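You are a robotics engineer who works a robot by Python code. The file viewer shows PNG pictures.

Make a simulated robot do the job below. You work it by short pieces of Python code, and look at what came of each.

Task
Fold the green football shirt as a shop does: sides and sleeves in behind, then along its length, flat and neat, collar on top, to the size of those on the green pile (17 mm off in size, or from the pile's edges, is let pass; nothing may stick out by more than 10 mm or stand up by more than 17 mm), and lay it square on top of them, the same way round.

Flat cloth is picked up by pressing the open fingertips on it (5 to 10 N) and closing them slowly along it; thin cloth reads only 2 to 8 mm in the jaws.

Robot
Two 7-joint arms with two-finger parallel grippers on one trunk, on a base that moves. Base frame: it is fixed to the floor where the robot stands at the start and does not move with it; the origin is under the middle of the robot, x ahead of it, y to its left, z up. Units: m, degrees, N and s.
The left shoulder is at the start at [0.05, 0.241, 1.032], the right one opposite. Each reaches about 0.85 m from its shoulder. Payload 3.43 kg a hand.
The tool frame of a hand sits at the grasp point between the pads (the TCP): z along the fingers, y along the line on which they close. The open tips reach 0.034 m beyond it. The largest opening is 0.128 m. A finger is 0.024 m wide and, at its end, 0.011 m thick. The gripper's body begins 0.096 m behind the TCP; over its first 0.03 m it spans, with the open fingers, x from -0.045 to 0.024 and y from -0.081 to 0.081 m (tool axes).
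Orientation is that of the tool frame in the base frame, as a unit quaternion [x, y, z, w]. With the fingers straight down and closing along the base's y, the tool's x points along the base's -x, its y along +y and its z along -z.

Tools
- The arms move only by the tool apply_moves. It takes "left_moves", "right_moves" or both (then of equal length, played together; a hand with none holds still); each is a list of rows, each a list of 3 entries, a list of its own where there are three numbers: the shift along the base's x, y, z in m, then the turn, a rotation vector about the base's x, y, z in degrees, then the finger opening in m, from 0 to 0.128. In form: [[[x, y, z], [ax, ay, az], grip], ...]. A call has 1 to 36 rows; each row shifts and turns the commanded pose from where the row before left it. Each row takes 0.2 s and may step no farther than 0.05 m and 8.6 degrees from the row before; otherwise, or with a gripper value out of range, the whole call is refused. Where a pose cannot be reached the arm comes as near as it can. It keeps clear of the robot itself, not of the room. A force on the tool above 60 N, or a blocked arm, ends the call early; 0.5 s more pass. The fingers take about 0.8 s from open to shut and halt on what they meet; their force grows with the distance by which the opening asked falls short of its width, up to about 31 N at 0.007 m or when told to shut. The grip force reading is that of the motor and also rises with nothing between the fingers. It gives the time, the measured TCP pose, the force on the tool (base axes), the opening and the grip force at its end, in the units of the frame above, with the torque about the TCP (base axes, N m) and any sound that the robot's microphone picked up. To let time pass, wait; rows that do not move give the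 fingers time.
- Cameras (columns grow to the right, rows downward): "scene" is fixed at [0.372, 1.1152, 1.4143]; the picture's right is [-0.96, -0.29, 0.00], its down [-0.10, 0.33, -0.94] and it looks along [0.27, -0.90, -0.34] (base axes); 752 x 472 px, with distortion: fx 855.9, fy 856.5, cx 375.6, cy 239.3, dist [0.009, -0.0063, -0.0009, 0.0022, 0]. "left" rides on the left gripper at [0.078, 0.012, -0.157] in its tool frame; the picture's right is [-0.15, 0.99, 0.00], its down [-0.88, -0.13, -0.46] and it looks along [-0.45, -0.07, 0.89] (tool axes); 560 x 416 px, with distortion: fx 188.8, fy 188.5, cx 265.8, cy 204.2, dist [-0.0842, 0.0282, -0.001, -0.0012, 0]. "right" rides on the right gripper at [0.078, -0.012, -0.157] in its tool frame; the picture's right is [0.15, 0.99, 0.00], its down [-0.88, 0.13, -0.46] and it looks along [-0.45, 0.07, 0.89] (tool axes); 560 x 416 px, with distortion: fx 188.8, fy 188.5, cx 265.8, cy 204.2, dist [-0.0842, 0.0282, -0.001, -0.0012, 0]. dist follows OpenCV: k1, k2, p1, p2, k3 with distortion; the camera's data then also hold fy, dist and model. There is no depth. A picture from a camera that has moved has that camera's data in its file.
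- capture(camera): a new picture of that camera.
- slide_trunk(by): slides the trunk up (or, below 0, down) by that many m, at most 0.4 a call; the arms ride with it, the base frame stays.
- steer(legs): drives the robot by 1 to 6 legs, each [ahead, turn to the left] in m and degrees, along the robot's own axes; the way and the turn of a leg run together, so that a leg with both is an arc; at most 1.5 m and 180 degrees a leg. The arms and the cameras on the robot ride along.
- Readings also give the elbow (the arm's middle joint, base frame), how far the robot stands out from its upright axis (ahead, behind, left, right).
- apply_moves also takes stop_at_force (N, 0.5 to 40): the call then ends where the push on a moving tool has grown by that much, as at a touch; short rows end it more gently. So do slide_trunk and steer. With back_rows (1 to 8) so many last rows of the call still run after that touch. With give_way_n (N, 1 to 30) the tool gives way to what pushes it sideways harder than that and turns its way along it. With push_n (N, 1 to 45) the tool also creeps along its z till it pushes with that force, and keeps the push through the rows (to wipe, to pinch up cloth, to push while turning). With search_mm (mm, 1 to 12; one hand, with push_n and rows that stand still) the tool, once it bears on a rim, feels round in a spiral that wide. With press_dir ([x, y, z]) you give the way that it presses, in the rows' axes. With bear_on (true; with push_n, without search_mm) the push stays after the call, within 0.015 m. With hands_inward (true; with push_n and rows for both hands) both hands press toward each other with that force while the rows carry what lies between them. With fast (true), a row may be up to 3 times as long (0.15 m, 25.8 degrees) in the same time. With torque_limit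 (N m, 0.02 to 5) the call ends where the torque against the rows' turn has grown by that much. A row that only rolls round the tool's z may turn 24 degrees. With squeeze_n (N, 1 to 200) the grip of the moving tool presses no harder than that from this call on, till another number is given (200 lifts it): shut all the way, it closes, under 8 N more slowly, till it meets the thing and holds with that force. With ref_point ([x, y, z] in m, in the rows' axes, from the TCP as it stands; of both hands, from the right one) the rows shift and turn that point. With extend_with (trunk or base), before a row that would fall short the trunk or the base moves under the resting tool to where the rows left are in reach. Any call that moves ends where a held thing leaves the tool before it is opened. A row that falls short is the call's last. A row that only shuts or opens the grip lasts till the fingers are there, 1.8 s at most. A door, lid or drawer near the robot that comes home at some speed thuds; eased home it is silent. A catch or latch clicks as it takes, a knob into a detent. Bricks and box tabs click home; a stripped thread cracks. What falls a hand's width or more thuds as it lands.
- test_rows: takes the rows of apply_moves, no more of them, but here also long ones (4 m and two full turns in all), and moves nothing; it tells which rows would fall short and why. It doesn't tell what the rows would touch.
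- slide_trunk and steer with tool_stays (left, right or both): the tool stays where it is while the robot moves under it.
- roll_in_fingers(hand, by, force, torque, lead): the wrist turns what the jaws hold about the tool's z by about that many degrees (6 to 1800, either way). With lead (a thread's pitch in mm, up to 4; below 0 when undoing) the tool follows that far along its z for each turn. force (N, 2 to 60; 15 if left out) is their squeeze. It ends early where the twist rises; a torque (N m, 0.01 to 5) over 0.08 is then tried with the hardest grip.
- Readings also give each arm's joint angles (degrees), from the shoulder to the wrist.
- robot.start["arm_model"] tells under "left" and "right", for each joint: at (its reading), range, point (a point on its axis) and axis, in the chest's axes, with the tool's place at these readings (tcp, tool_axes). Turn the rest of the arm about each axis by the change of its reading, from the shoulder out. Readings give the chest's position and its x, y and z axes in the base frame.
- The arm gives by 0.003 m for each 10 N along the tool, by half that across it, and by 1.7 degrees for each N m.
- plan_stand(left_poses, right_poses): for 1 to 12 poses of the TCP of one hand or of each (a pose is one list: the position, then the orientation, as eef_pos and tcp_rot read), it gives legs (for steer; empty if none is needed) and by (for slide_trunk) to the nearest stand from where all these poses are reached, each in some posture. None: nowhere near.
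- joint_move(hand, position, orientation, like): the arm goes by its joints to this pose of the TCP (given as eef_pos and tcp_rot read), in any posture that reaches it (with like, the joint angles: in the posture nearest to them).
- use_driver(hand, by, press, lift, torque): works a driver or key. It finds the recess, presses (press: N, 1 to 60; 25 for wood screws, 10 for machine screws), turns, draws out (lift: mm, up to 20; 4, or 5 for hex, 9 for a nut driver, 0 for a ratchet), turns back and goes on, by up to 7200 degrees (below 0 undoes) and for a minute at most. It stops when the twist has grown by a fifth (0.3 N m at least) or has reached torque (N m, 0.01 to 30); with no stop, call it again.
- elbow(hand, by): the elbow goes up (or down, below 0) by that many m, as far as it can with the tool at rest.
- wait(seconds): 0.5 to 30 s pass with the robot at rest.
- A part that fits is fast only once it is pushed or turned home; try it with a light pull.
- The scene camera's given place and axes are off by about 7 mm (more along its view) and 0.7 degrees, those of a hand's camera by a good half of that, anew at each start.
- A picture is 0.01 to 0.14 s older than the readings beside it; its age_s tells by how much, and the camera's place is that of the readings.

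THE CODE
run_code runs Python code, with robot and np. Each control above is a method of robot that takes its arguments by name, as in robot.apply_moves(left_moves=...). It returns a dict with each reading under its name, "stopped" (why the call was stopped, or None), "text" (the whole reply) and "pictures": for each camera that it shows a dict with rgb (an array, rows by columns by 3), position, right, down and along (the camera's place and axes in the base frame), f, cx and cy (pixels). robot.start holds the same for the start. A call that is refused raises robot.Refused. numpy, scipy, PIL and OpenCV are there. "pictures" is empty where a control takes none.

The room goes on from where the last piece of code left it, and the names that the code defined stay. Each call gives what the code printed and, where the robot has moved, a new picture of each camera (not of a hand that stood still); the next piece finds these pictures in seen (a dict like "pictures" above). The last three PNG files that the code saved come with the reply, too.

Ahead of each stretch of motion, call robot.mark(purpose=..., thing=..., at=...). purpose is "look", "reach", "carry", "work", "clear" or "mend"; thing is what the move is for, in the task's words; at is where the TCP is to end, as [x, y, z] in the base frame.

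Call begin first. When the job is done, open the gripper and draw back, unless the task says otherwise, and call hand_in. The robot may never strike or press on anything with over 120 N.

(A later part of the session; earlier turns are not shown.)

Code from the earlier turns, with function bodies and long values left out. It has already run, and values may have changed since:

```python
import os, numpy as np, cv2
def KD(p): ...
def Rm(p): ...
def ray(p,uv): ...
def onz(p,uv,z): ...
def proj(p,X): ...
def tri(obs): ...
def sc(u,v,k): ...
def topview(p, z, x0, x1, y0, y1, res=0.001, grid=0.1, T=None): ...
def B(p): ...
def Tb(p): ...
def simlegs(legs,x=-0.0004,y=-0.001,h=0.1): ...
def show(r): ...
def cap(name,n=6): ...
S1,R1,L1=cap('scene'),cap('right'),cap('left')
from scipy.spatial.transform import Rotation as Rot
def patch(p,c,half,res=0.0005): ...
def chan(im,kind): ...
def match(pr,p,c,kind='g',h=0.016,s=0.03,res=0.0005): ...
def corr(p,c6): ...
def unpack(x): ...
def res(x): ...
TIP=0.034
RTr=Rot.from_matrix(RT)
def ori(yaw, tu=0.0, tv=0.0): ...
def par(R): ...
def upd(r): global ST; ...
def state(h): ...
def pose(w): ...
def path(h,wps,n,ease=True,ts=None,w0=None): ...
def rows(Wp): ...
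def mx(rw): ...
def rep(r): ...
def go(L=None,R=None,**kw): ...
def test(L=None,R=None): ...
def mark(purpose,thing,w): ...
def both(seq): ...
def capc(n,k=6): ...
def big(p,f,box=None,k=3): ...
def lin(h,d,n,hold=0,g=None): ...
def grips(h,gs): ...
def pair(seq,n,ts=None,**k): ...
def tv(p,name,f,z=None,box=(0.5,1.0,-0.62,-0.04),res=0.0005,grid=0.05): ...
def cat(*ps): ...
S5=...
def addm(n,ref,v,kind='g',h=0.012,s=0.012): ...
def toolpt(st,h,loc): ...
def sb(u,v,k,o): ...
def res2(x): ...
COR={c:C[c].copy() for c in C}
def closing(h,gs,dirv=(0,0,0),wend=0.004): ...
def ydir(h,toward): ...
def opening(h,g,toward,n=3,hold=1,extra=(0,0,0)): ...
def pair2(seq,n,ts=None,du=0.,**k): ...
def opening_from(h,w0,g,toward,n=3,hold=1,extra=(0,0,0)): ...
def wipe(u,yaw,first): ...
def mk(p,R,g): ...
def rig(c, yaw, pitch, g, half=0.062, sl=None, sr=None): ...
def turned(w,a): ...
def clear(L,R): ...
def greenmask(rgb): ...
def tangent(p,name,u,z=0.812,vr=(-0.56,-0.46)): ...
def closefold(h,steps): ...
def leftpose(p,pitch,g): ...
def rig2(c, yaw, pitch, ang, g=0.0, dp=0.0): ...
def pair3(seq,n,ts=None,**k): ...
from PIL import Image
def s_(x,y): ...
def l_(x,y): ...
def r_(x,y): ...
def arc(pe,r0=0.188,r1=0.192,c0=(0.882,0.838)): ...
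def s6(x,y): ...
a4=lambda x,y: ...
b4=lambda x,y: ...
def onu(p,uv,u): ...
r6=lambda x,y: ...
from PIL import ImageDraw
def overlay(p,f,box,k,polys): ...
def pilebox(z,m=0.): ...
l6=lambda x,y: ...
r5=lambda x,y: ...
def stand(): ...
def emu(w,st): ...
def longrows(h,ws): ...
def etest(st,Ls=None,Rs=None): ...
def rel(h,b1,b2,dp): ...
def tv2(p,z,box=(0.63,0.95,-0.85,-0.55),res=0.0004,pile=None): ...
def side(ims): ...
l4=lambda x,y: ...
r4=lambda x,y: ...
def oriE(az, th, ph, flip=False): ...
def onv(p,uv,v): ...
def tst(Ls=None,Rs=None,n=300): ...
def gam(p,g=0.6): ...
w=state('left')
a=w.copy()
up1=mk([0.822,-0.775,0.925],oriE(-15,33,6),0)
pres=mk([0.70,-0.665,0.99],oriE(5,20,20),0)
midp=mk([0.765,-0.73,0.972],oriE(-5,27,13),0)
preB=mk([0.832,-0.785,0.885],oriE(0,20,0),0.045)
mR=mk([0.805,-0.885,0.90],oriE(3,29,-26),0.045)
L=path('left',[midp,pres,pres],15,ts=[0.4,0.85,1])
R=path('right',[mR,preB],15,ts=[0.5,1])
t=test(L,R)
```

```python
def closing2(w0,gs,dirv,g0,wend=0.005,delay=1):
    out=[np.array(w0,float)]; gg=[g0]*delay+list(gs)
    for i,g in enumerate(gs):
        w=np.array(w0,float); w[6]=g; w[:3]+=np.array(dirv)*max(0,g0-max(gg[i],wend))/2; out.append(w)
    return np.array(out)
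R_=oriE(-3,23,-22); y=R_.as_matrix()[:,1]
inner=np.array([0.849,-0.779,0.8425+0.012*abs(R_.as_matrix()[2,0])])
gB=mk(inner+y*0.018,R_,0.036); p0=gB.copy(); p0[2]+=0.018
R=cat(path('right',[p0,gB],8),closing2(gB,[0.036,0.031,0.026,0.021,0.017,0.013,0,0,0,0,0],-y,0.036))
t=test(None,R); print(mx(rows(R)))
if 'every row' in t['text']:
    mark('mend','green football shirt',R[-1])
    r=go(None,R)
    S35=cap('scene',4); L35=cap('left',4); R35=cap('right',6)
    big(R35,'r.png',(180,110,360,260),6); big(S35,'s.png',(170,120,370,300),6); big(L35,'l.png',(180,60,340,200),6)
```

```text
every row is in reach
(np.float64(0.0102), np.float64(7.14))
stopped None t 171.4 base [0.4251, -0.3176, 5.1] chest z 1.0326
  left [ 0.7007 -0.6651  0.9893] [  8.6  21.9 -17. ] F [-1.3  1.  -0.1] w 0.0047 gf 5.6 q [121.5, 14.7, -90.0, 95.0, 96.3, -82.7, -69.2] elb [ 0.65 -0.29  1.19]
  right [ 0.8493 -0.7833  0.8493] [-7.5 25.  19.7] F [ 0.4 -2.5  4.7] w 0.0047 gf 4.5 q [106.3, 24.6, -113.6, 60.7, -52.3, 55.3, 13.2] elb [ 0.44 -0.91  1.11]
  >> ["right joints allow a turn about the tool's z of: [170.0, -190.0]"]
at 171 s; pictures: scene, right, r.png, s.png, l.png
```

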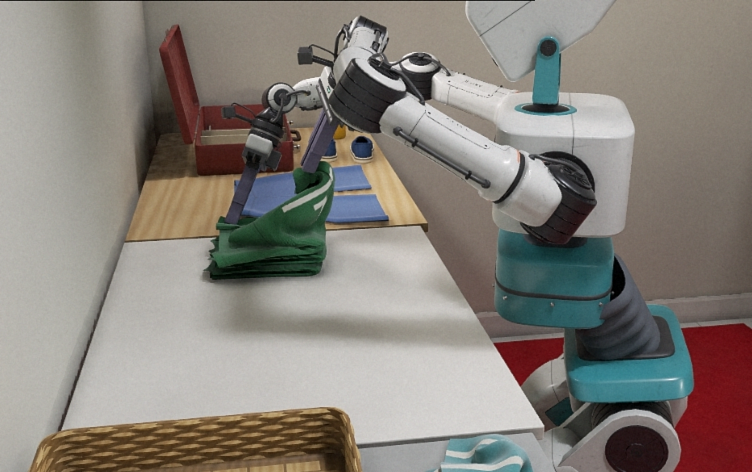

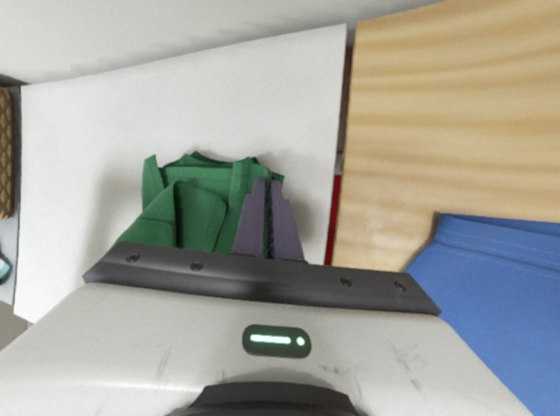

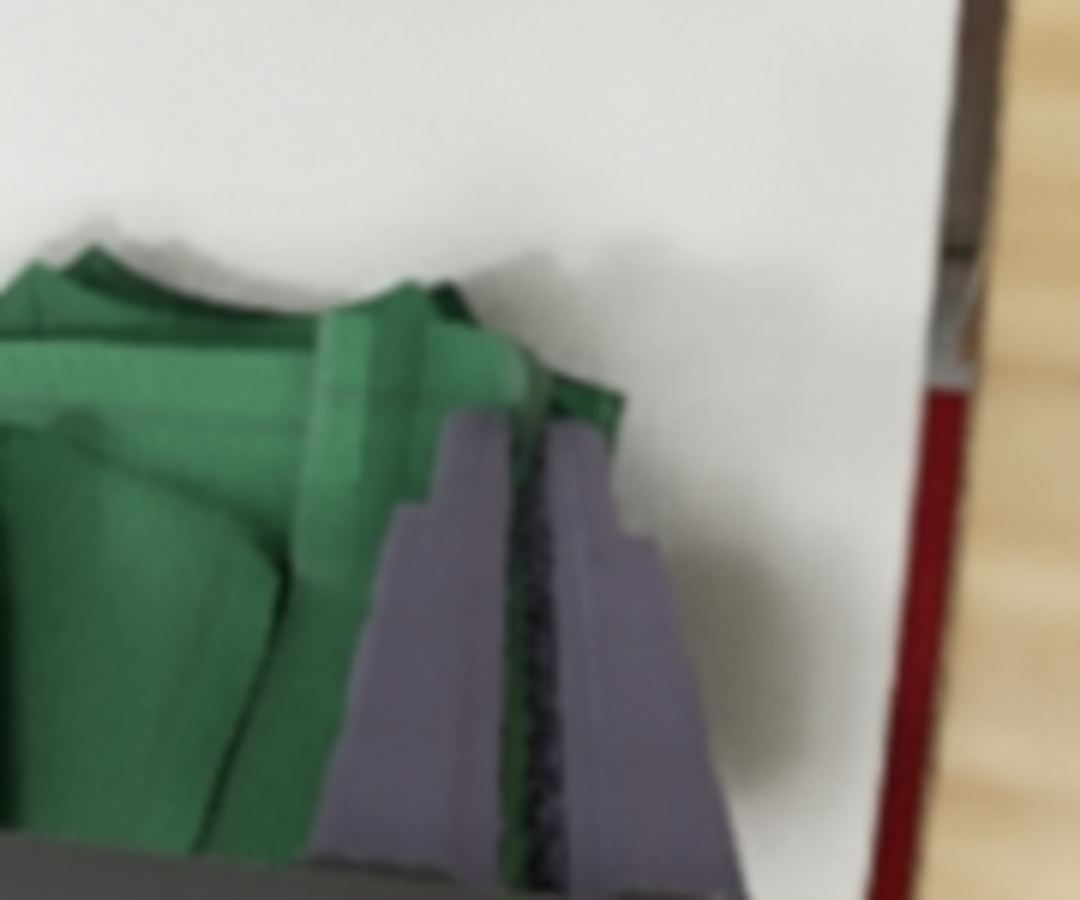

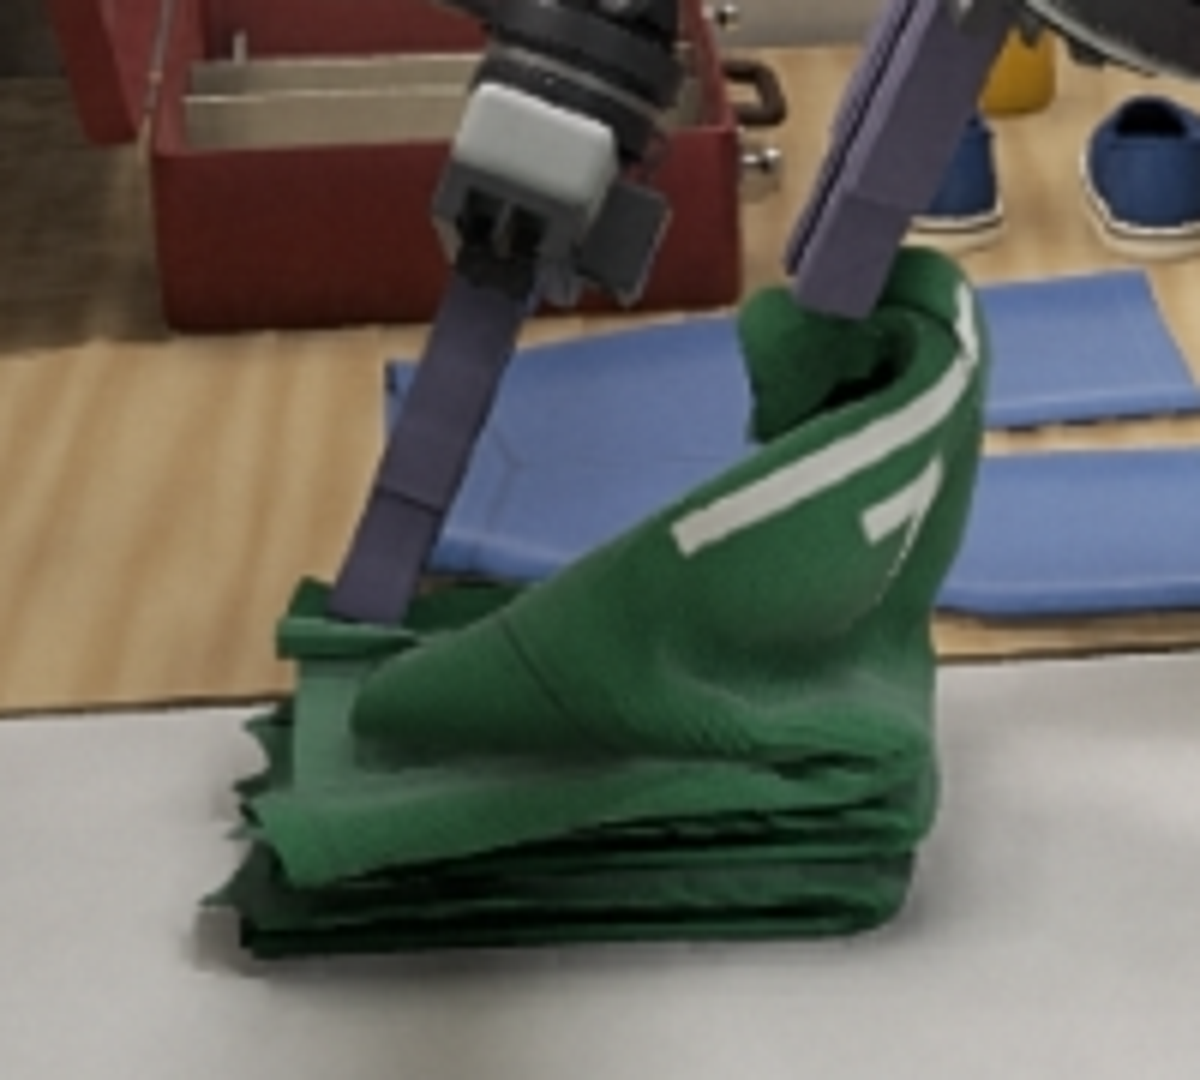

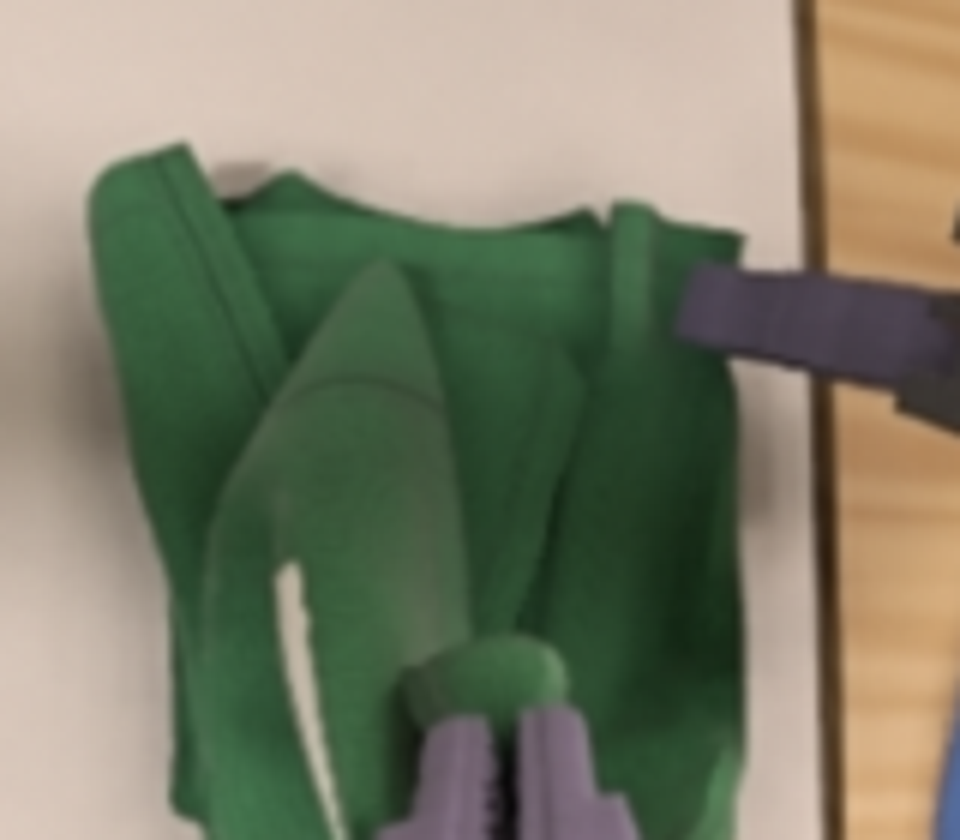

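```python
def hang(u,z,ph,vl=-0.165,d=0.368,tl=22,tr=8,az=0):
    Rz=Rot.from_euler('z',az,degrees=True); c=np.array([u,vl-d/2,z]); e=Rz.apply([0,d/2,0])
    return mk(c+e,oriE(90+az,tl,ph),0),mk(c-e,oriE(-90+az,tr,-ph),0)
h1=hang(0.76,1.17,40,vl=-0.37,az=-20)
print(h1,tst([h1[0]],[h1[1]]))
for st in [(0.249,-0.469,0),(0.249,-0.469,8),(0.2,-0.45,0)]:
  for ue,pe,tl,tr in [(0.58,30,15,0),(0.58,20,10,-10),(0.55,20,10,-10),(0.58,40,5,-15)]:
    seq=[hang(0.78,1.19,45,vl=-0.25),hang(0.86,1.17,50),hang(0.72,1.0,40,tl=(tl+22)/2,tr=(tr+8)/2),hang(ue+0.05,0.88,pe,tl=tl,tr=tr),hang(ue,0.815,pe,tl=tl,tr=tr)]
    print(st,ue,pe,etest(st,[s[0] for s in seq],[s[1] for s in seq])[:330].replace('\n',' | '))
```

```text
(array([ 0.8229, -0.3811,  1.17  , 78.0937, 43.7411,  9.4184,  0.    ]), array([   0.6971,   -0.7269,    1.17  , -112.9159,   34.3557,  -21.7467,    0.    ])) every row is in reach
(0.249, -0.469, 0) 0.58 30 left hand would fall short: row 4, 5 (row 4: joint 4 at its end (1 is at the shoulder); short by 0.025 m and 2.0 degrees; the last pose is in reach with the trunk moved by -0.2 m; with extend_with the robot looks for a place from which the rows are in reach) | right hand would fall short: row 4, 5 (row 4: joint 1, 7 at its end (1 
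(0.249, -0.469, 0) 0.58 20 left hand would fall short: row 5 (row 5: joint 4 at its end (1 is at the shoulder); short by 0.045 m and 0.0 degrees; the last pose is in reach with the trunk moved by -0.1 m; with extend_with the robot looks for a place from which the rows are in reach)
(0.249, -0.469, 0) 0.55 20 left hand would fall short: row 5 (row 5: joint 4 at its end (1 is at the shoulder); short by 0.078 m and 0.0 degrees; the last pose is in reach with the trunk moved by -0.15 m; with extend_with the robot looks for a place from which the rows are in reach) | right hand would fall short: row 5 (row 5: joint 1, 4, 7 at its end (1 is
(0.249, -0.469, 0) 0.58 40 left hand would fall short: row 4, 5 (row 4: joint 4 at its end (1 is at the shoulder); short by 0.068 m and 4.0 degrees; no clear posture reaches the last pose from here; it does with the base -0.1 m ahead and 0.0 to the left and the trunk moved by -0.15; with extend_with the robot looks for a place from which the rows are in r
(0.249, -0.469, 8) 0.58 30 left hand would fall short: row 5 (row 5: joint 4 at its end (1 is at the shoulder); short by 0.06 m and 0.0 degrees; the last pose is in reach with the trunk moved by -0.15 m; with extend_with the robot looks for a place from which the rows are in reach) | right hand would fall short: row 3, 4, 5 (row 3: joint 1, 7 at its end (1 
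(0.249, -0.469, 8) 0.58 20 right hand would fall short: row 3, 4, 5 (row 3: joint 1, 7 at its end (1 is at the shoulder); short by 0.034 m and 2.0 degrees; the last pose is in reach with the trunk moved by -0.1 m; with extend_with the robot looks for a place from which the rows are in reach)
(0.249, -0.469, 8) 0.55 20 left hand would fall short: row 5 (row 5: joint 4 at its end (1 is at the shoulder); short by 0.041 m and 0.0 degrees; the last pose is in reach with the trunk moved by -0.1 m; with extend_with the robot looks for a place from which the rows are in reach) | right hand would fall short: row 3, 4, 5 (row 3: joint 1, 7 at its end (1 
(0.249, -0.469, 8) 0.58 40 left hand would fall short: row 4, 5 (row 4: joint 4 at its end (1 is at the shoulder); short by 0.034 m and 2.0 degrees; the last pose is in reach with the trunk moved by -0.2 m; with extend_with the robot looks for a place from which the rows are in reach) | right hand would fall short: row 3, 4, 5 (row 3: joint 1, 7 at its end 
(0.2, -0.45, 0) 0.58 30 left hand would fall short: row 5 (row 5: joint 4 at its end (1 is at the shoulder); short by 0.039 m and 0.0 degrees; the last pose is in reach with the trunk moved by -0.1 m; with extend_with the robot looks for a place from which the rows are in reach) | right hand would fall short: row 5 (row 5: joint 1, 3, 7 at its end (1 is 
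(0.2, -0.45, 0) 0.58 20 every row is in reach
(0.2, -0.45, 0) 0.55 20 left hand would fall short: row 5 (row 5: joint 4 at its end (1 is at the shoulder); short by 0.022 m and 0.0 degrees; the last pose is in reach with the trunk moved by -0.1 m; with extend_with the robot looks for a place from which the rows are in reach) | right hand would fall short: row 5 (row 5: joint 3, 7 at its end (1 is at 
(0.2, -0.45, 0) 0.58 40 left hand would fall short: row 4, 5 (row 4: joint 4 at its end (1 is at the shoulder); short by 0.018 m and 1.0 degrees; the last pose is in reach with the trunk moved by -0.2 m; with extend_with the robot looks for a place from which the rows are in reach) | right hand would fall short: row 5 (row 5: joint 4, 7 at its end (1 is
at 171 s; pictures: scene
```

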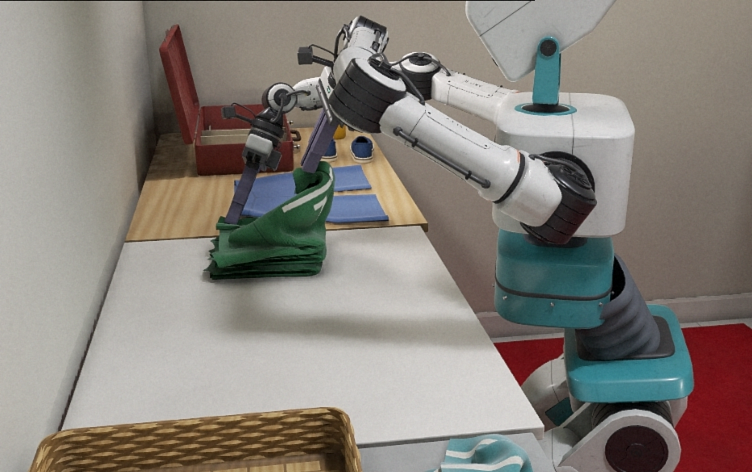

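```python
W=Image.new('RGB',(4*420,2*416))
for i,k in enumerate(['L5','L6','L8','L9','R5','R6','R8','R9']):
    p=globals()[k]; im=Image.fromarray(p['rgb'][20:300,130:410]).resize((420,416),Image.BICUBIC); ImageDraw.Draw(im).text((3,3),k,fill=(255,0,0)); W.paste(im,((i%4)*420,(i//4)*416))
W.save('all.png')
def campose(p,h):
    # tool pose from a hand camera's data
    s=1 if h=='left' else -1
    Rc_=np.array([[-0.15*s,0.99,0],[-0.88,-0.13*s,-0.46],[-0.45,-0.07*s,0.89]]); Rw=np.array([p['right'],p['down'],p['along']])
    R=Rot.from_matrix(Rw.T@Rc_); tcp=np.array(p['position'])-R.apply([0.078,0.012*s,-0.157]); Rt=RTr.inv()*R
    return np.round(np.r_[Tb(tcp)+Rt.apply([0,0,TIP]),par(Rt)],3)
for i in (2,3,4,5,6,8,9,10,11,12,13,14,15,16,17,18,19):
    print(i,campose(globals()['L%d'%i],'left'),campose(globals()['R%d'%i],'right'))
W=Image.new('RGB',(752*2,472*2))
for i,k in enumerate(['S4','S8','S12','S15']): W.paste(Image.fromarray(globals()[k]['rgb']),((i%2)*752,(i//2)*472))
W.save('all2.png')
side([tv2(corr(S1,COR['scene']),0.802,box=(0.44,1.08,-0.62,-0.04),res=0.0008),tv2(corr(S5,COR['scene']),0.802,box=(0.44,1.08,-0.62,-0.04),res=0.0008)]).save('all3.png')
```

```text
2 [ 0.851 -0.139  0.815 90.227 -0.236  0.107] [ 0.85  -0.533  0.815 89.793 -0.327  0.001]
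3 [ 0.849 -0.14   0.802 90.21   0.114  0.161] [ 0.848 -0.534  0.804 89.818 -0.078  0.208]
4 [ 0.585 -0.139  0.809 90.283 14.864  0.032] [ 0.584 -0.534  0.81  89.624 14.803  0.239]
5 [ 0.8   -0.19   0.93  89.718 -0.024 -0.248] [ 0.749 -0.525  0.93  89.898 -0.217 -0.033]
6 [ 0.87  -0.239  0.813 58.389 -1.204  1.213] [ 0.807 -0.526  0.813 89.752 -2.153  0.16 ]
8 [  0.644  -0.232   0.817 121.728  24.105  14.758] [ 0.715 -0.526  0.817 89.627 41.382 -0.004]
9 [  0.607  -0.255   0.809 122.225   0.341   0.456] [ 0.669 -0.515  0.807 90.183 -0.082  0.187]
10 [ 0.731 -0.49   0.886  0.134 -0.035  0.294] [  0.603  -0.527   0.885 179.347  -0.048   0.205]
11 [ 0.72  -0.522  0.804  0.189  0.005 -0.198] [  0.598  -0.52    0.806 179.798  -0.011  -0.299]
12 [ 0.719 -0.521  0.804  0.197  0.189 -0.301] [  0.598  -0.519   0.806 179.821   0.118  -0.221]
13 [  0.72   -0.598   0.971   0.197  -0.03  -15.871] [   0.598   -0.598    0.973 -179.861   -0.451   -8.008]
14 [  0.722  -0.415   0.918  -0.08   -0.05  -22.173] [  0.6    -0.414   0.918 179.705  -0.24   -8.132]
15 [  0.722  -0.358   0.83    0.259   0.293 -31.744] [  0.6    -0.358   0.83  179.711  -0.256  -8.179]
16 [  0.722  -0.36    0.839   0.239   0.264 -31.672] [  0.601  -0.36    0.833 179.709  -0.247  -8.134]
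17 [ 0.718 -0.289  0.819  0.257 -0.276 12.453] [  0.601  -0.288   0.82  179.647  -0.048  12.689]
18 [ 0.793 -0.48   0.9   -1.997  0.483  6.343] [ 0.602 -0.464  0.9   77.896  3.908  5.   ]
19 [ 0.73  -0.506  0.839  4.698 -5.589 24.736] [ 0.606 -0.512  0.839  1.888  6.588 25.185]
at 171 s; pictures: all.png, all2.png, all3.png
```

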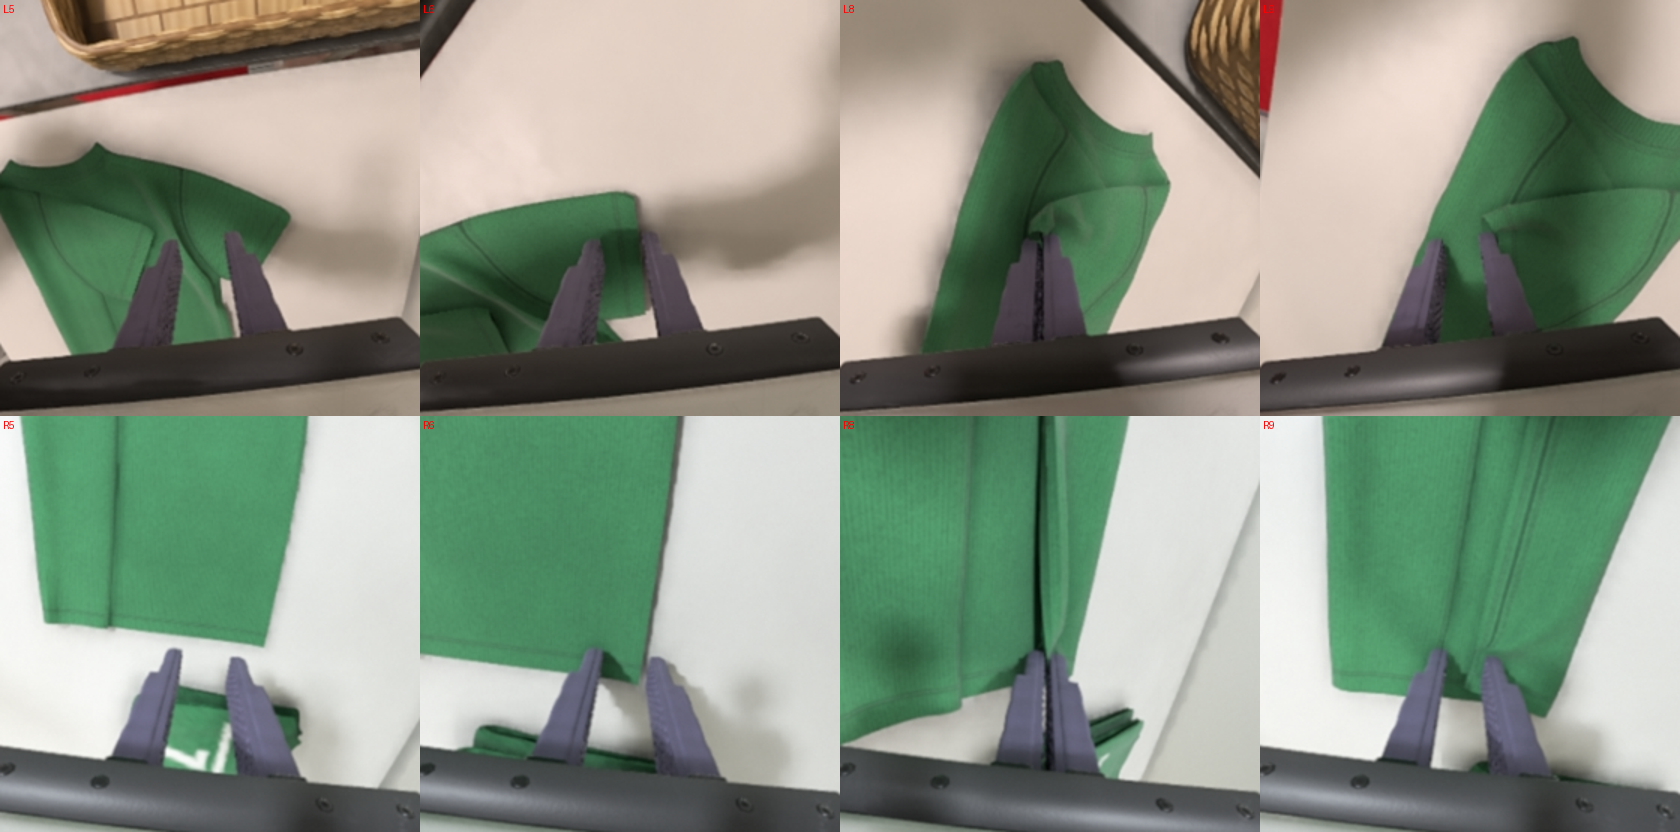

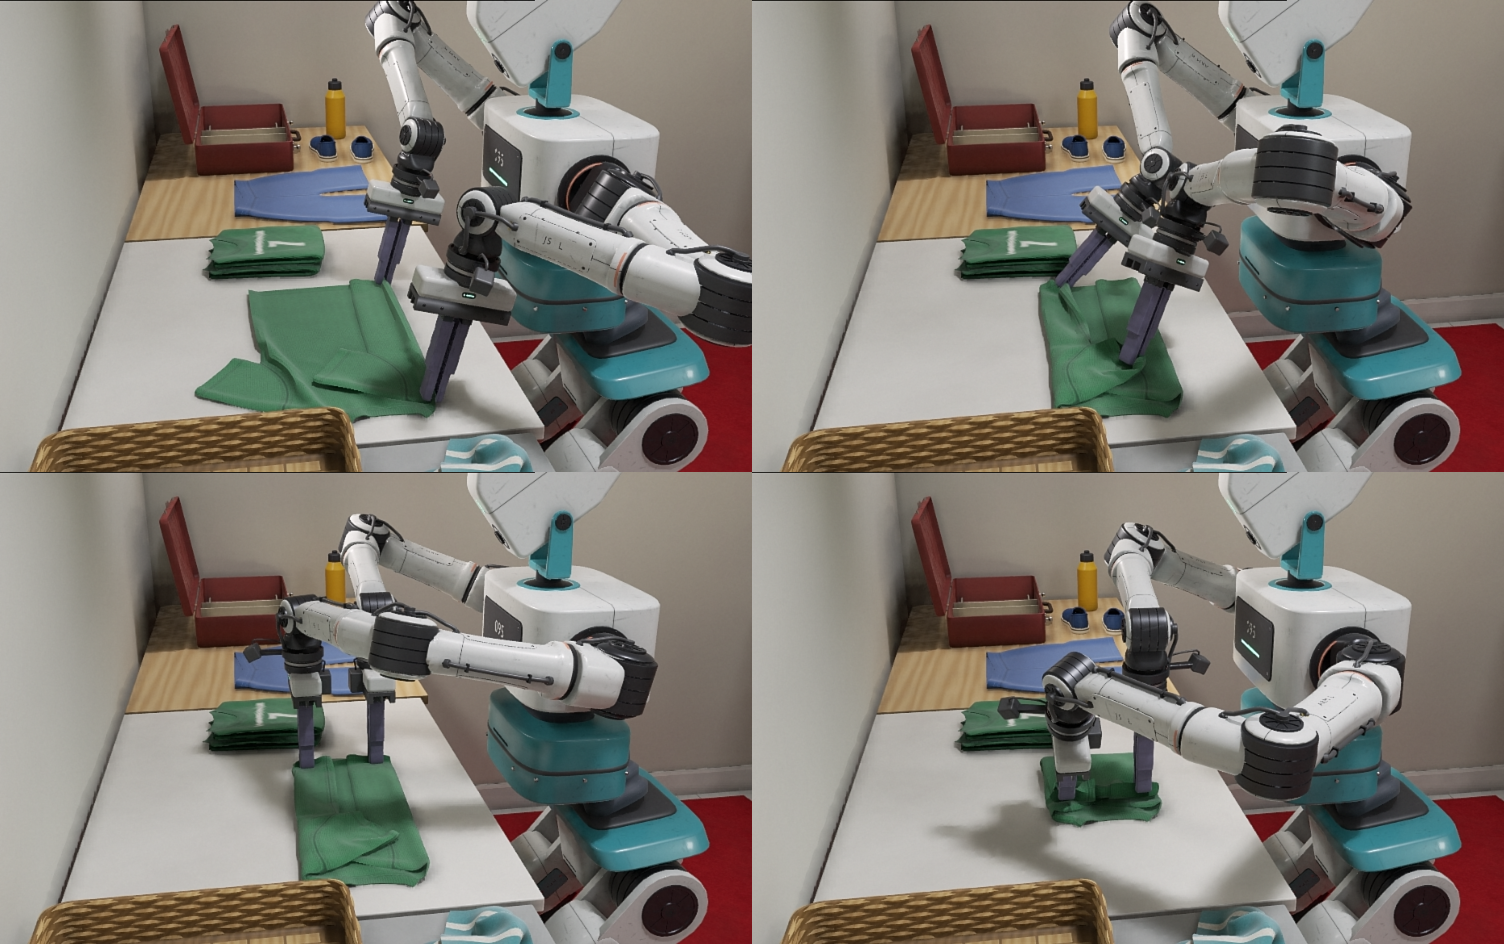

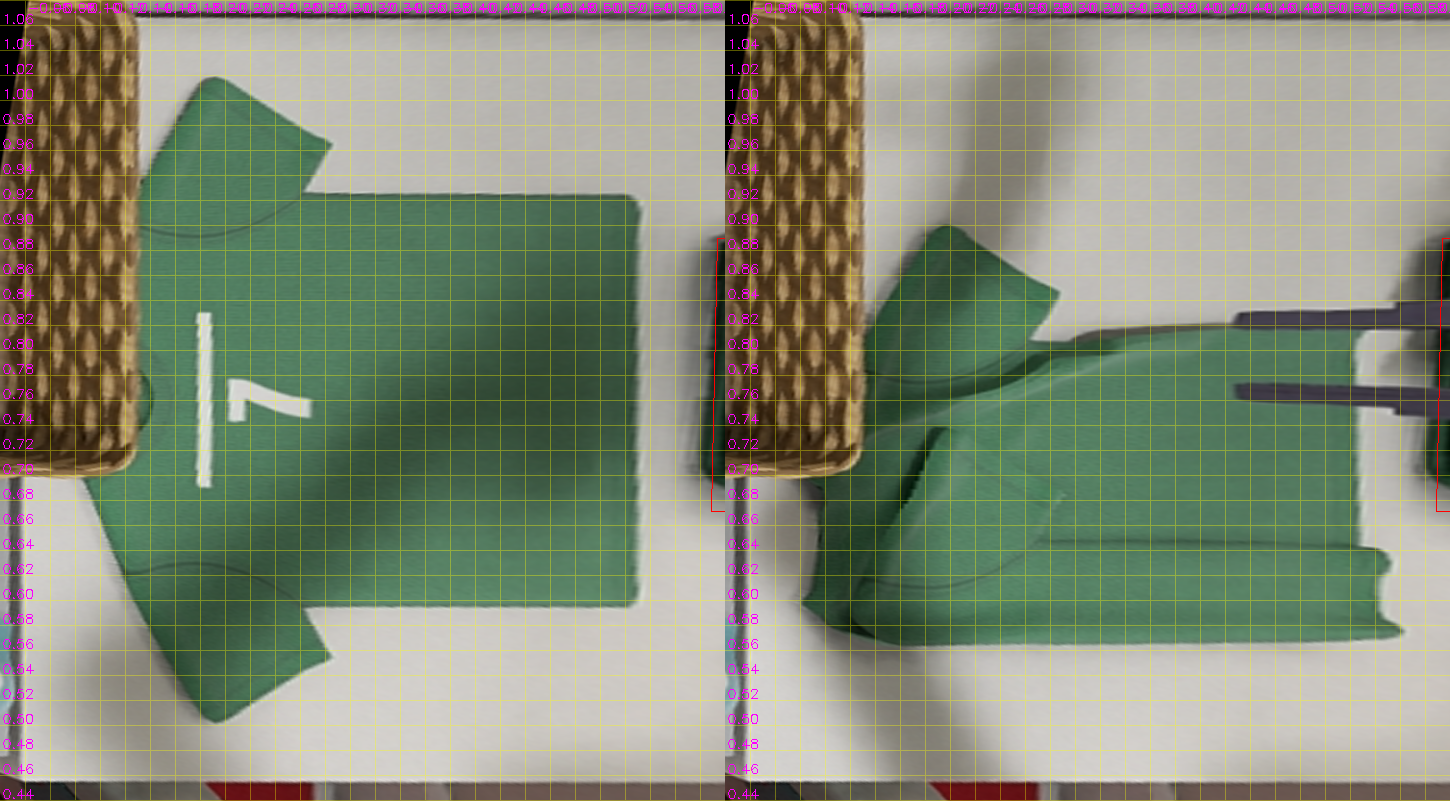

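```python
import re
def short(t): 
    return ' | '.join(re.sub(r'; (the last|no clear|another).*','',l)[:120] for l in t.split('\n'))
P2=[(np.array([0.85,-0.24,0.81,60,0,0,0.04]),np.array([0.79,-0.53,0.81,-90,0,0,0.04]))]
for st in [(0.26,-0.40,0),(0.23,-0.40,0),(0.20,-0.41,0),(0.24,-0.36,0)]:
  for ue,pe,tl,tr in [(0.585,15,10,0),(0.57,18,5,-5)]:
    seq=[hang(0.78,1.16,45,vl=-0.25),hang(0.88,1.15,50),hang(0.73,0.99,35,tl=(tl+22)/2,tr=(tr+8)/2),hang(ue+0.05,0.88,pe,tl=tl,tr=tr),hang(ue,0.815,pe,tl=tl,tr=tr)]+P2
    print(st,ue,pe,short(etest(st,[s[0] for s in seq],[s[1] for s in seq])))
```

```text
(0.26, -0.4, 0) 0.585 15 left hand would fall short: row 5 (row 5: joint 4 at its end (1 is at the shoulder); short by 0.016 m and 0.0 degrees | right hand would fall short: row 5 (row 5: joint 3, 4, 7 at its end (1 is at the shoulder); short by 0.006 m and 0.0 deg
(0.26, -0.4, 0) 0.57 18 left hand would fall short: row 5 (row 5: joint 4 at its end (1 is at the shoulder); short by 0.056 m and 0.0 degrees | right hand would fall short: row 5, 6 (row 5: joint 3, 4, 7 at its end (1 is at the shoulder); short by 0.042 m and 0.0 
(0.23, -0.4, 0) 0.585 15 every row is in reach
(0.23, -0.4, 0) 0.57 18 left hand would fall short: row 5 (row 5: joint 4 at its end (1 is at the shoulder); short by 0.021 m and 0.0 degrees | right hand would fall short: row 5 (row 5: joint 3, 7 at its end (1 is at the shoulder); short by 0.032 m and 0.0 degree
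(0.2, -0.41, 0) 0.585 15 every row is in reach
(0.2, -0.41, 0) 0.57 18 right hand would fall short: row 5 (row 5: joint 3, 7 at its end (1 is at the shoulder); short by 0.02 m and 0.0 degrees
(0.24, -0.36, 0) 0.585 15 right hand would fall short: row 5 (row 5: joint 3, 7 at its end (1 is at the shoulder); short by 0.012 m and 0.0 degree
(0.24, -0.36, 0) 0.57 18 left hand would fall short: row 5 (row 5: joint 4 at its end (1 is at the shoulder); short by 0.022 m and 0.0 degrees | right hand would fall short: row 5 (row 5: joint 4, 7 at its end (1 is at the shoulder); short by 0.034 m and 0.0 degree
at 171 s; pictures: scene
```

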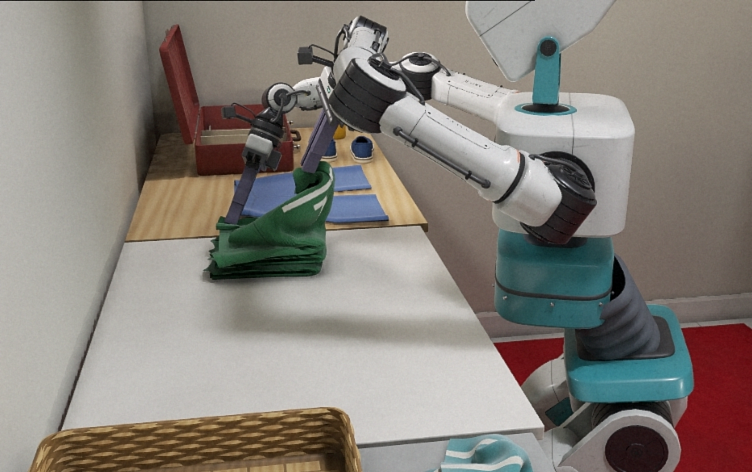

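```python
h1=hang(0.78,1.17,42,vl=-0.385,az=-20,d=0.366)
wr=state('right'); wl=state('left')
r1=wr.copy(); r1[2]+=0.05; r1[0]-=0.008; r1[3]-=10
r2=np.array([0.79,-0.765,1.03,-60,30,-2,0]); l1=wl.copy(); l1[2]+=0.03; l1[1]+=0.04; l1[3]+=10
l2=np.array([0.745,-0.51,1.10,48,31,-5,0])
ts=[0.2,0.6,1]
L=path('left',[l1,l2,h1[0]],22,ts=ts); R=path('right',[r1,r2,h1[1]],22,ts=ts)
t=test(L,R); print(mx(rows(L)),mx(rows(R)),round(clear(L,R),3),np.round(np.linalg.norm(L[:,:3]-R[:,:3],axis=1),3))
if 'every row' in t['text'] and clear(L,R)>0.02:
    mark('mend','green football shirt',R[-1])
    r=go(L,R)
    S36=cap('scene',4); L36=cap('left',4); R36=cap('right',4)
    big(S36,'s.png',(130,40,400,320),4)
```

```text
every row is in reach
(np.float64(0.0207), np.float64(4.33)) (np.float64(0.0209), np.float64(6.99)) 0.122 [0.236 0.236 0.237 0.238 0.24  0.243 0.246 0.248 0.249 0.251 0.254 0.257 0.262 0.269 0.276 0.284 0.295 0.306 0.32  0.335 0.351 0.362 0.366]
stopped None t 176.2 base [0.4251, -0.3176, 5.1] chest z 1.0323
  left [ 0.8428 -0.3955  1.1696] [78.6 45.9  8.9] F [-0.1  0.7 -0.5] w 0.0044 gf 4.4 q [145.2, 35.0, -103.0, 91.6, 87.7, -102.2, -35.9] elb [ 0.58 -0.16  1.25]
  right [ 0.717  -0.7379  1.1668] [-113.    36.1  -22.4] F [-0.2  0.9  0. ] w 0.0044 gf 2.8 q [156.2, 13.8, -116.5, 82.4, -67.1, 81.6, 150.2] elb [ 0.32 -0.81  1.31]
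  >> ["left joints allow a turn about the tool's z of: [130.0, -210.0]", "right joints allow a turn about the tool's z of: [30.0, -320.0]"]
at 177 s; pictures: scene, right, left, s.png
```

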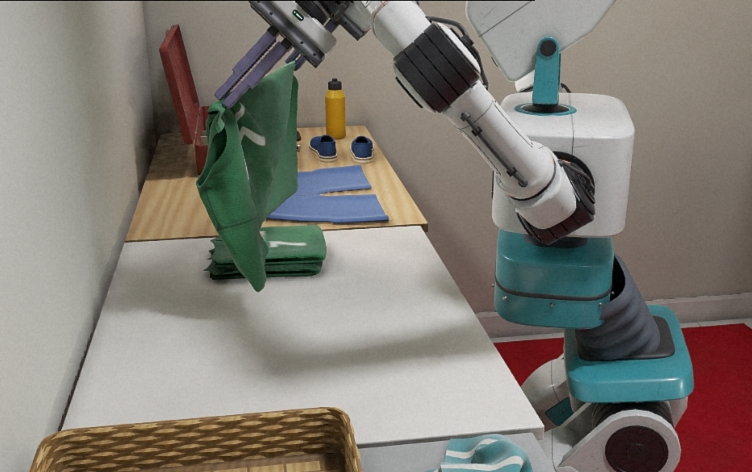

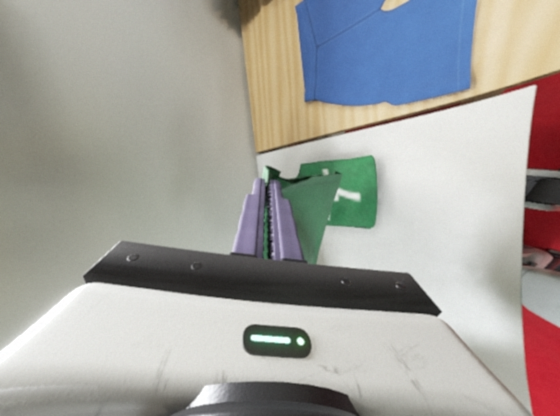

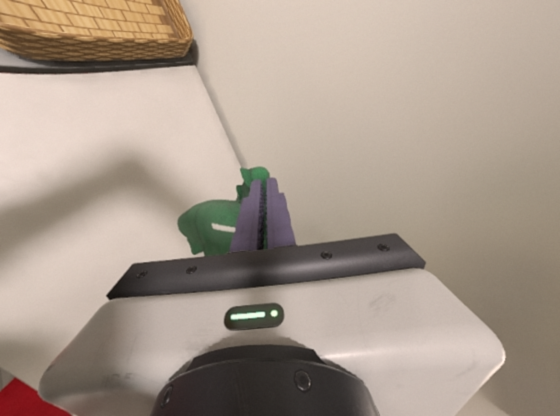

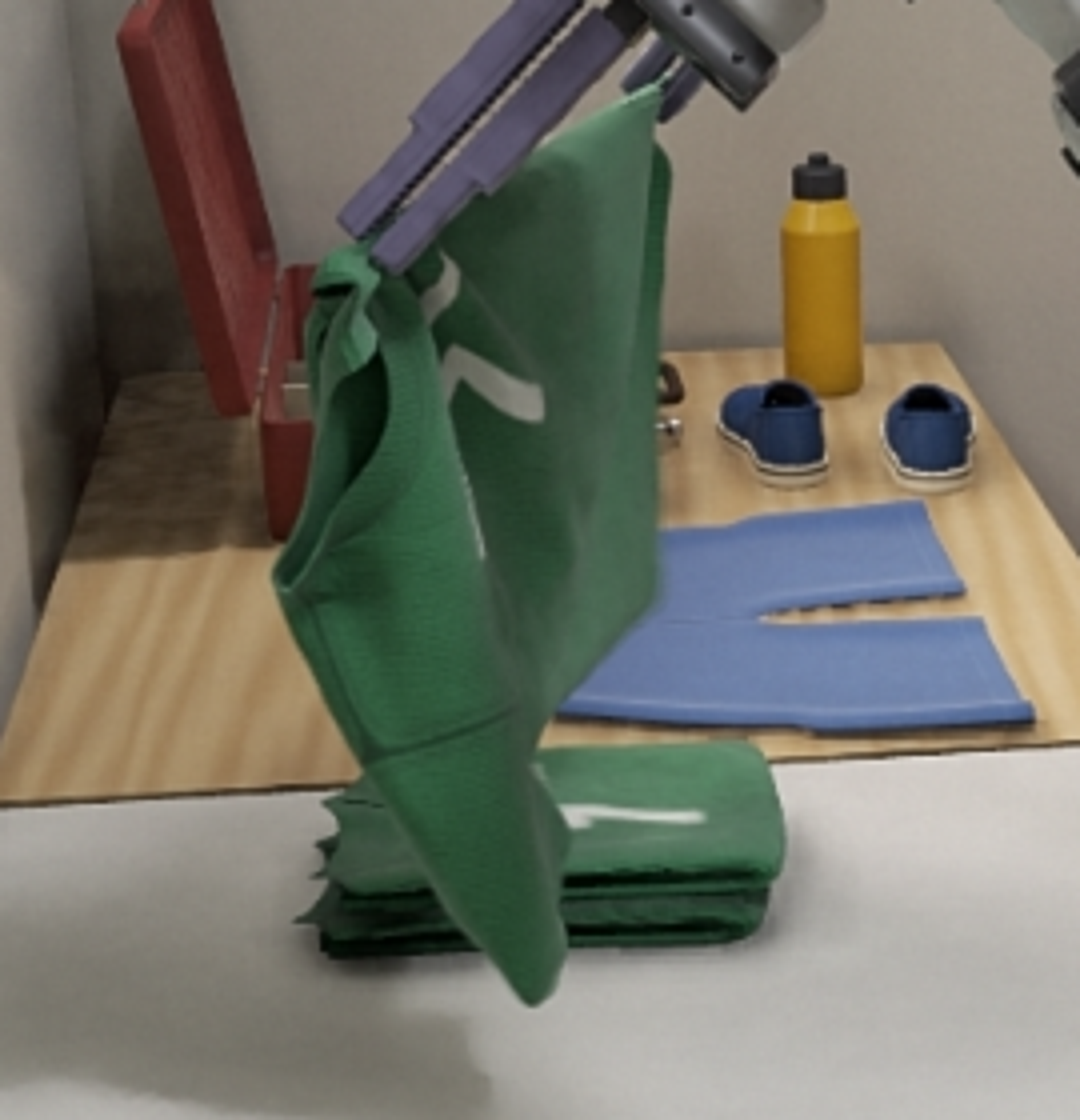

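```python
s0=stand(); 
def after(legs,s=None):
    s=np.array(stand() if s is None else s,float)
    for a,t in legs:
        h=np.radians(s[2]); tt=np.radians(t)
        k=a*(np.sin(tt/2)/(tt/2) if abs(tt)>1e-6 else 1); s[0]+=k*np.cos(h+tt/2); s[1]+=k*np.sin(h+tt/2); s[2]+=t
    return s
def ride(w,s1):
    s0=stand(); Rz=Rot.from_euler('z',s1[2]-s0[2],degrees=True)
    return mk(Rz.apply(np.array(w[:3])-[s0[0],s0[1],0])+[s1[0],s1[1],0],Rz*ori(*w[3:6]),w[6])
legs=[[-0.04,22]]; s1=after(legs); print(s1,ride(state('left'),s1),ride(state('right'),s1))
ue,pe,tl,tr=0.585,15,10,0
seq=[hang(0.90,1.13,55),hang(0.82,1.09,45),hang(0.73,0.99,35,tl=16,tr=4),hang(ue+0.05,0.88,pe,tl=tl,tr=tr),hang(ue,0.815,pe,tl=tl,tr=tr)]+P2
txt=etest(s1,[s[0] for s in seq],[s[1] for s in seq]); print(short(txt))
if 'every row' in txt:
    mark('mend','green football shirt',ride(state('right'),s1))
    r=robot.steer(legs=legs); upd(r); rep(r); print(stand())
    S37=cap('scene',4); L37=cap('left',4); R37=cap('right',4)
    big(S37,'s.png',(130,60,450,400),3)
```

```text
[ 0.2094 -0.4625  1.8   ] [  0.7328  -0.1719   1.1696 100.5888  39.1952  25.4503   0.    ] [  0.7445  -0.5365   1.1668 -91.0398  41.8723  -7.2281   0.    ]
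every row is in reach
stopped None t 178.6 base [0.3893, -0.3263, 27.3] chest z 1.0323
  left [ 0.7334 -0.1743  1.1693] [100.7  38.9  25.4] F [-0.4  0.8  0.5] w 0.0044 gf 4.4 q [145.1, 34.8, -102.9, 91.1, 87.9, -102.6, -36.0] elb [ 0.4  -0.05  1.25]
  right [ 0.7455 -0.5388  1.1668] [-91.2  41.9  -6.9] F [-1.1  1.1  0.5] w 0.0044 gf 3.1 q [156.2, 14.0, -116.5, 82.4, -67.1, 81.4, 150.2] elb [ 0.4  -0.76  1.31]
[ 0.2125 -0.4614  2.    ]
at 180 s; pictures: scene, right, left, s.png
```

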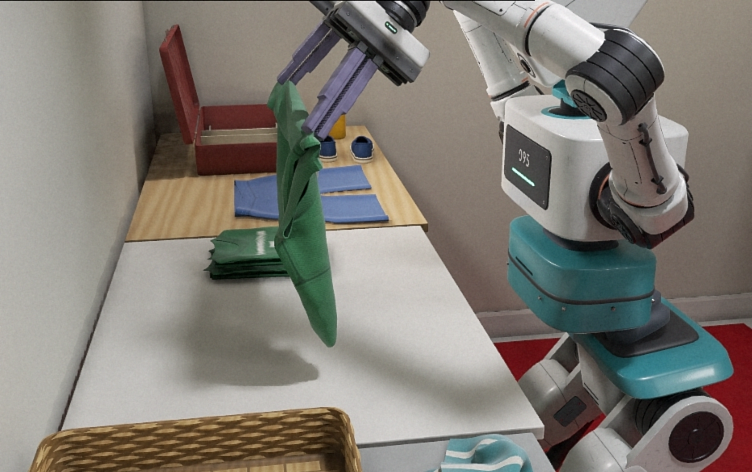

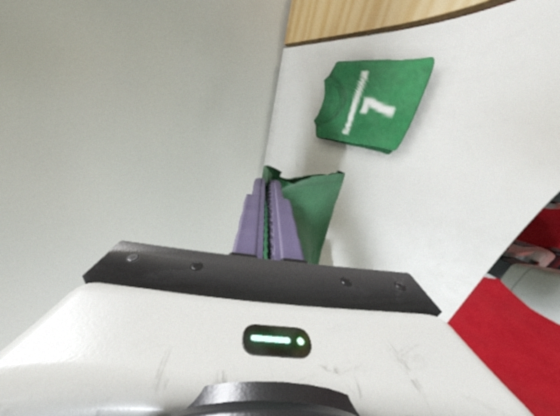

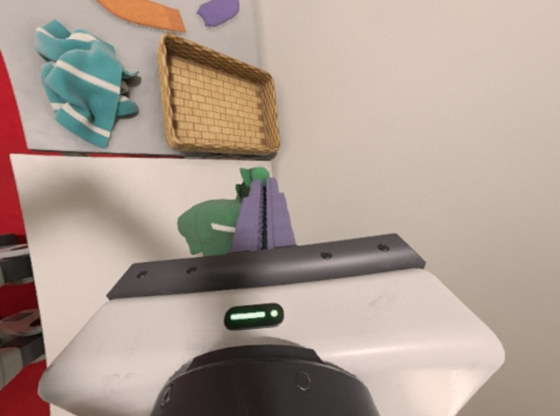

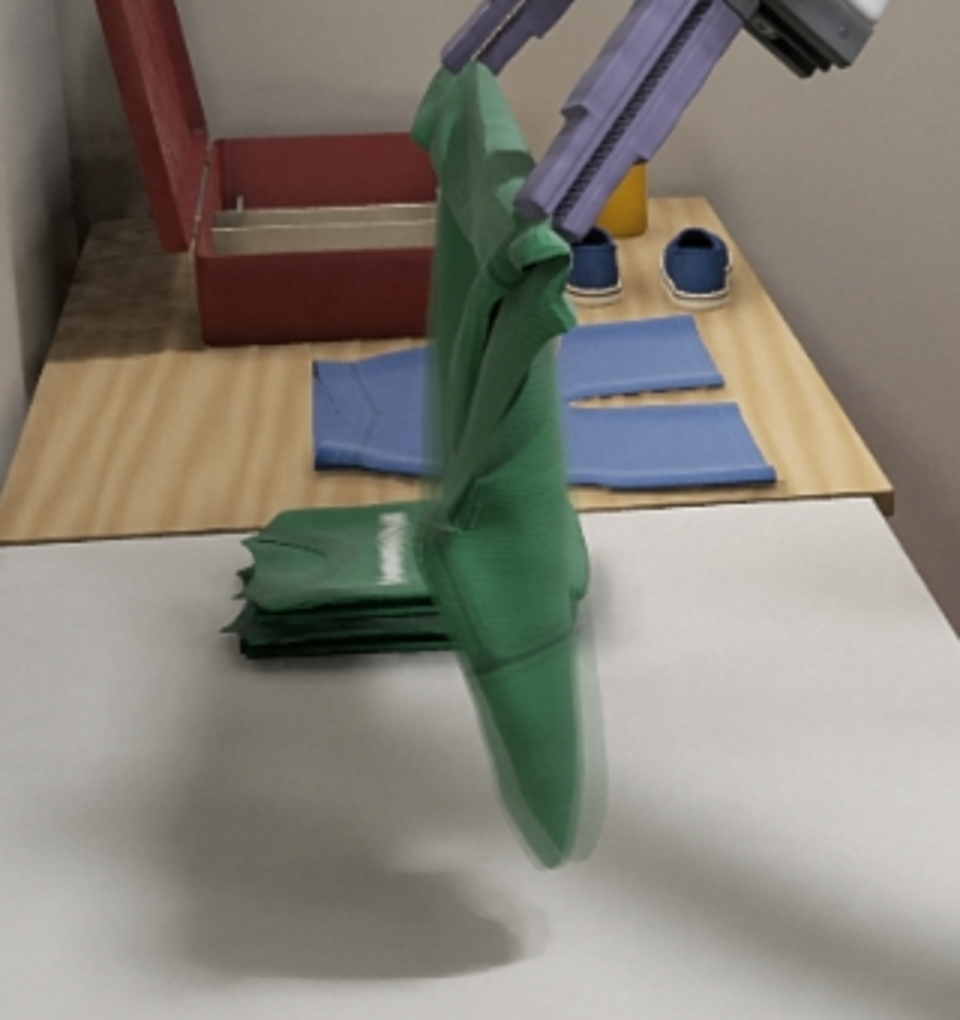

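```python
S37=cap('scene',3); L37=cap('left',3)
Sc,Lc=corr(S37,COR['scene']),corr(L37,COR['left'])
big(S37,'s.png',(230,250,400,400),5); big(L37,'l.png',(150,150,300,270),7)
print([onv(Sc,(317,349),v) for v in (-0.2,-0.25,-0.3)])
for us,ps in [(0.95,60),(0.97,62),(0.99,65)]:
    seq=[hang(0.86,1.16,52),hang(us,1.125,ps),hang(us-0.07,1.10,ps-8)]
    print(us,short(tst([s[0] for s in seq],[s[1] for s in seq],600)))
```

```text
[array([ 0.732, -0.2  ,  0.862]), array([ 0.727, -0.25 ,  0.836]), array([ 0.723, -0.3  ,  0.809])]
0.95 every row is in reach
0.97 every row is in reach
0.99 every row is in reach
at 181 s; pictures: scene, s.png, l.png
```

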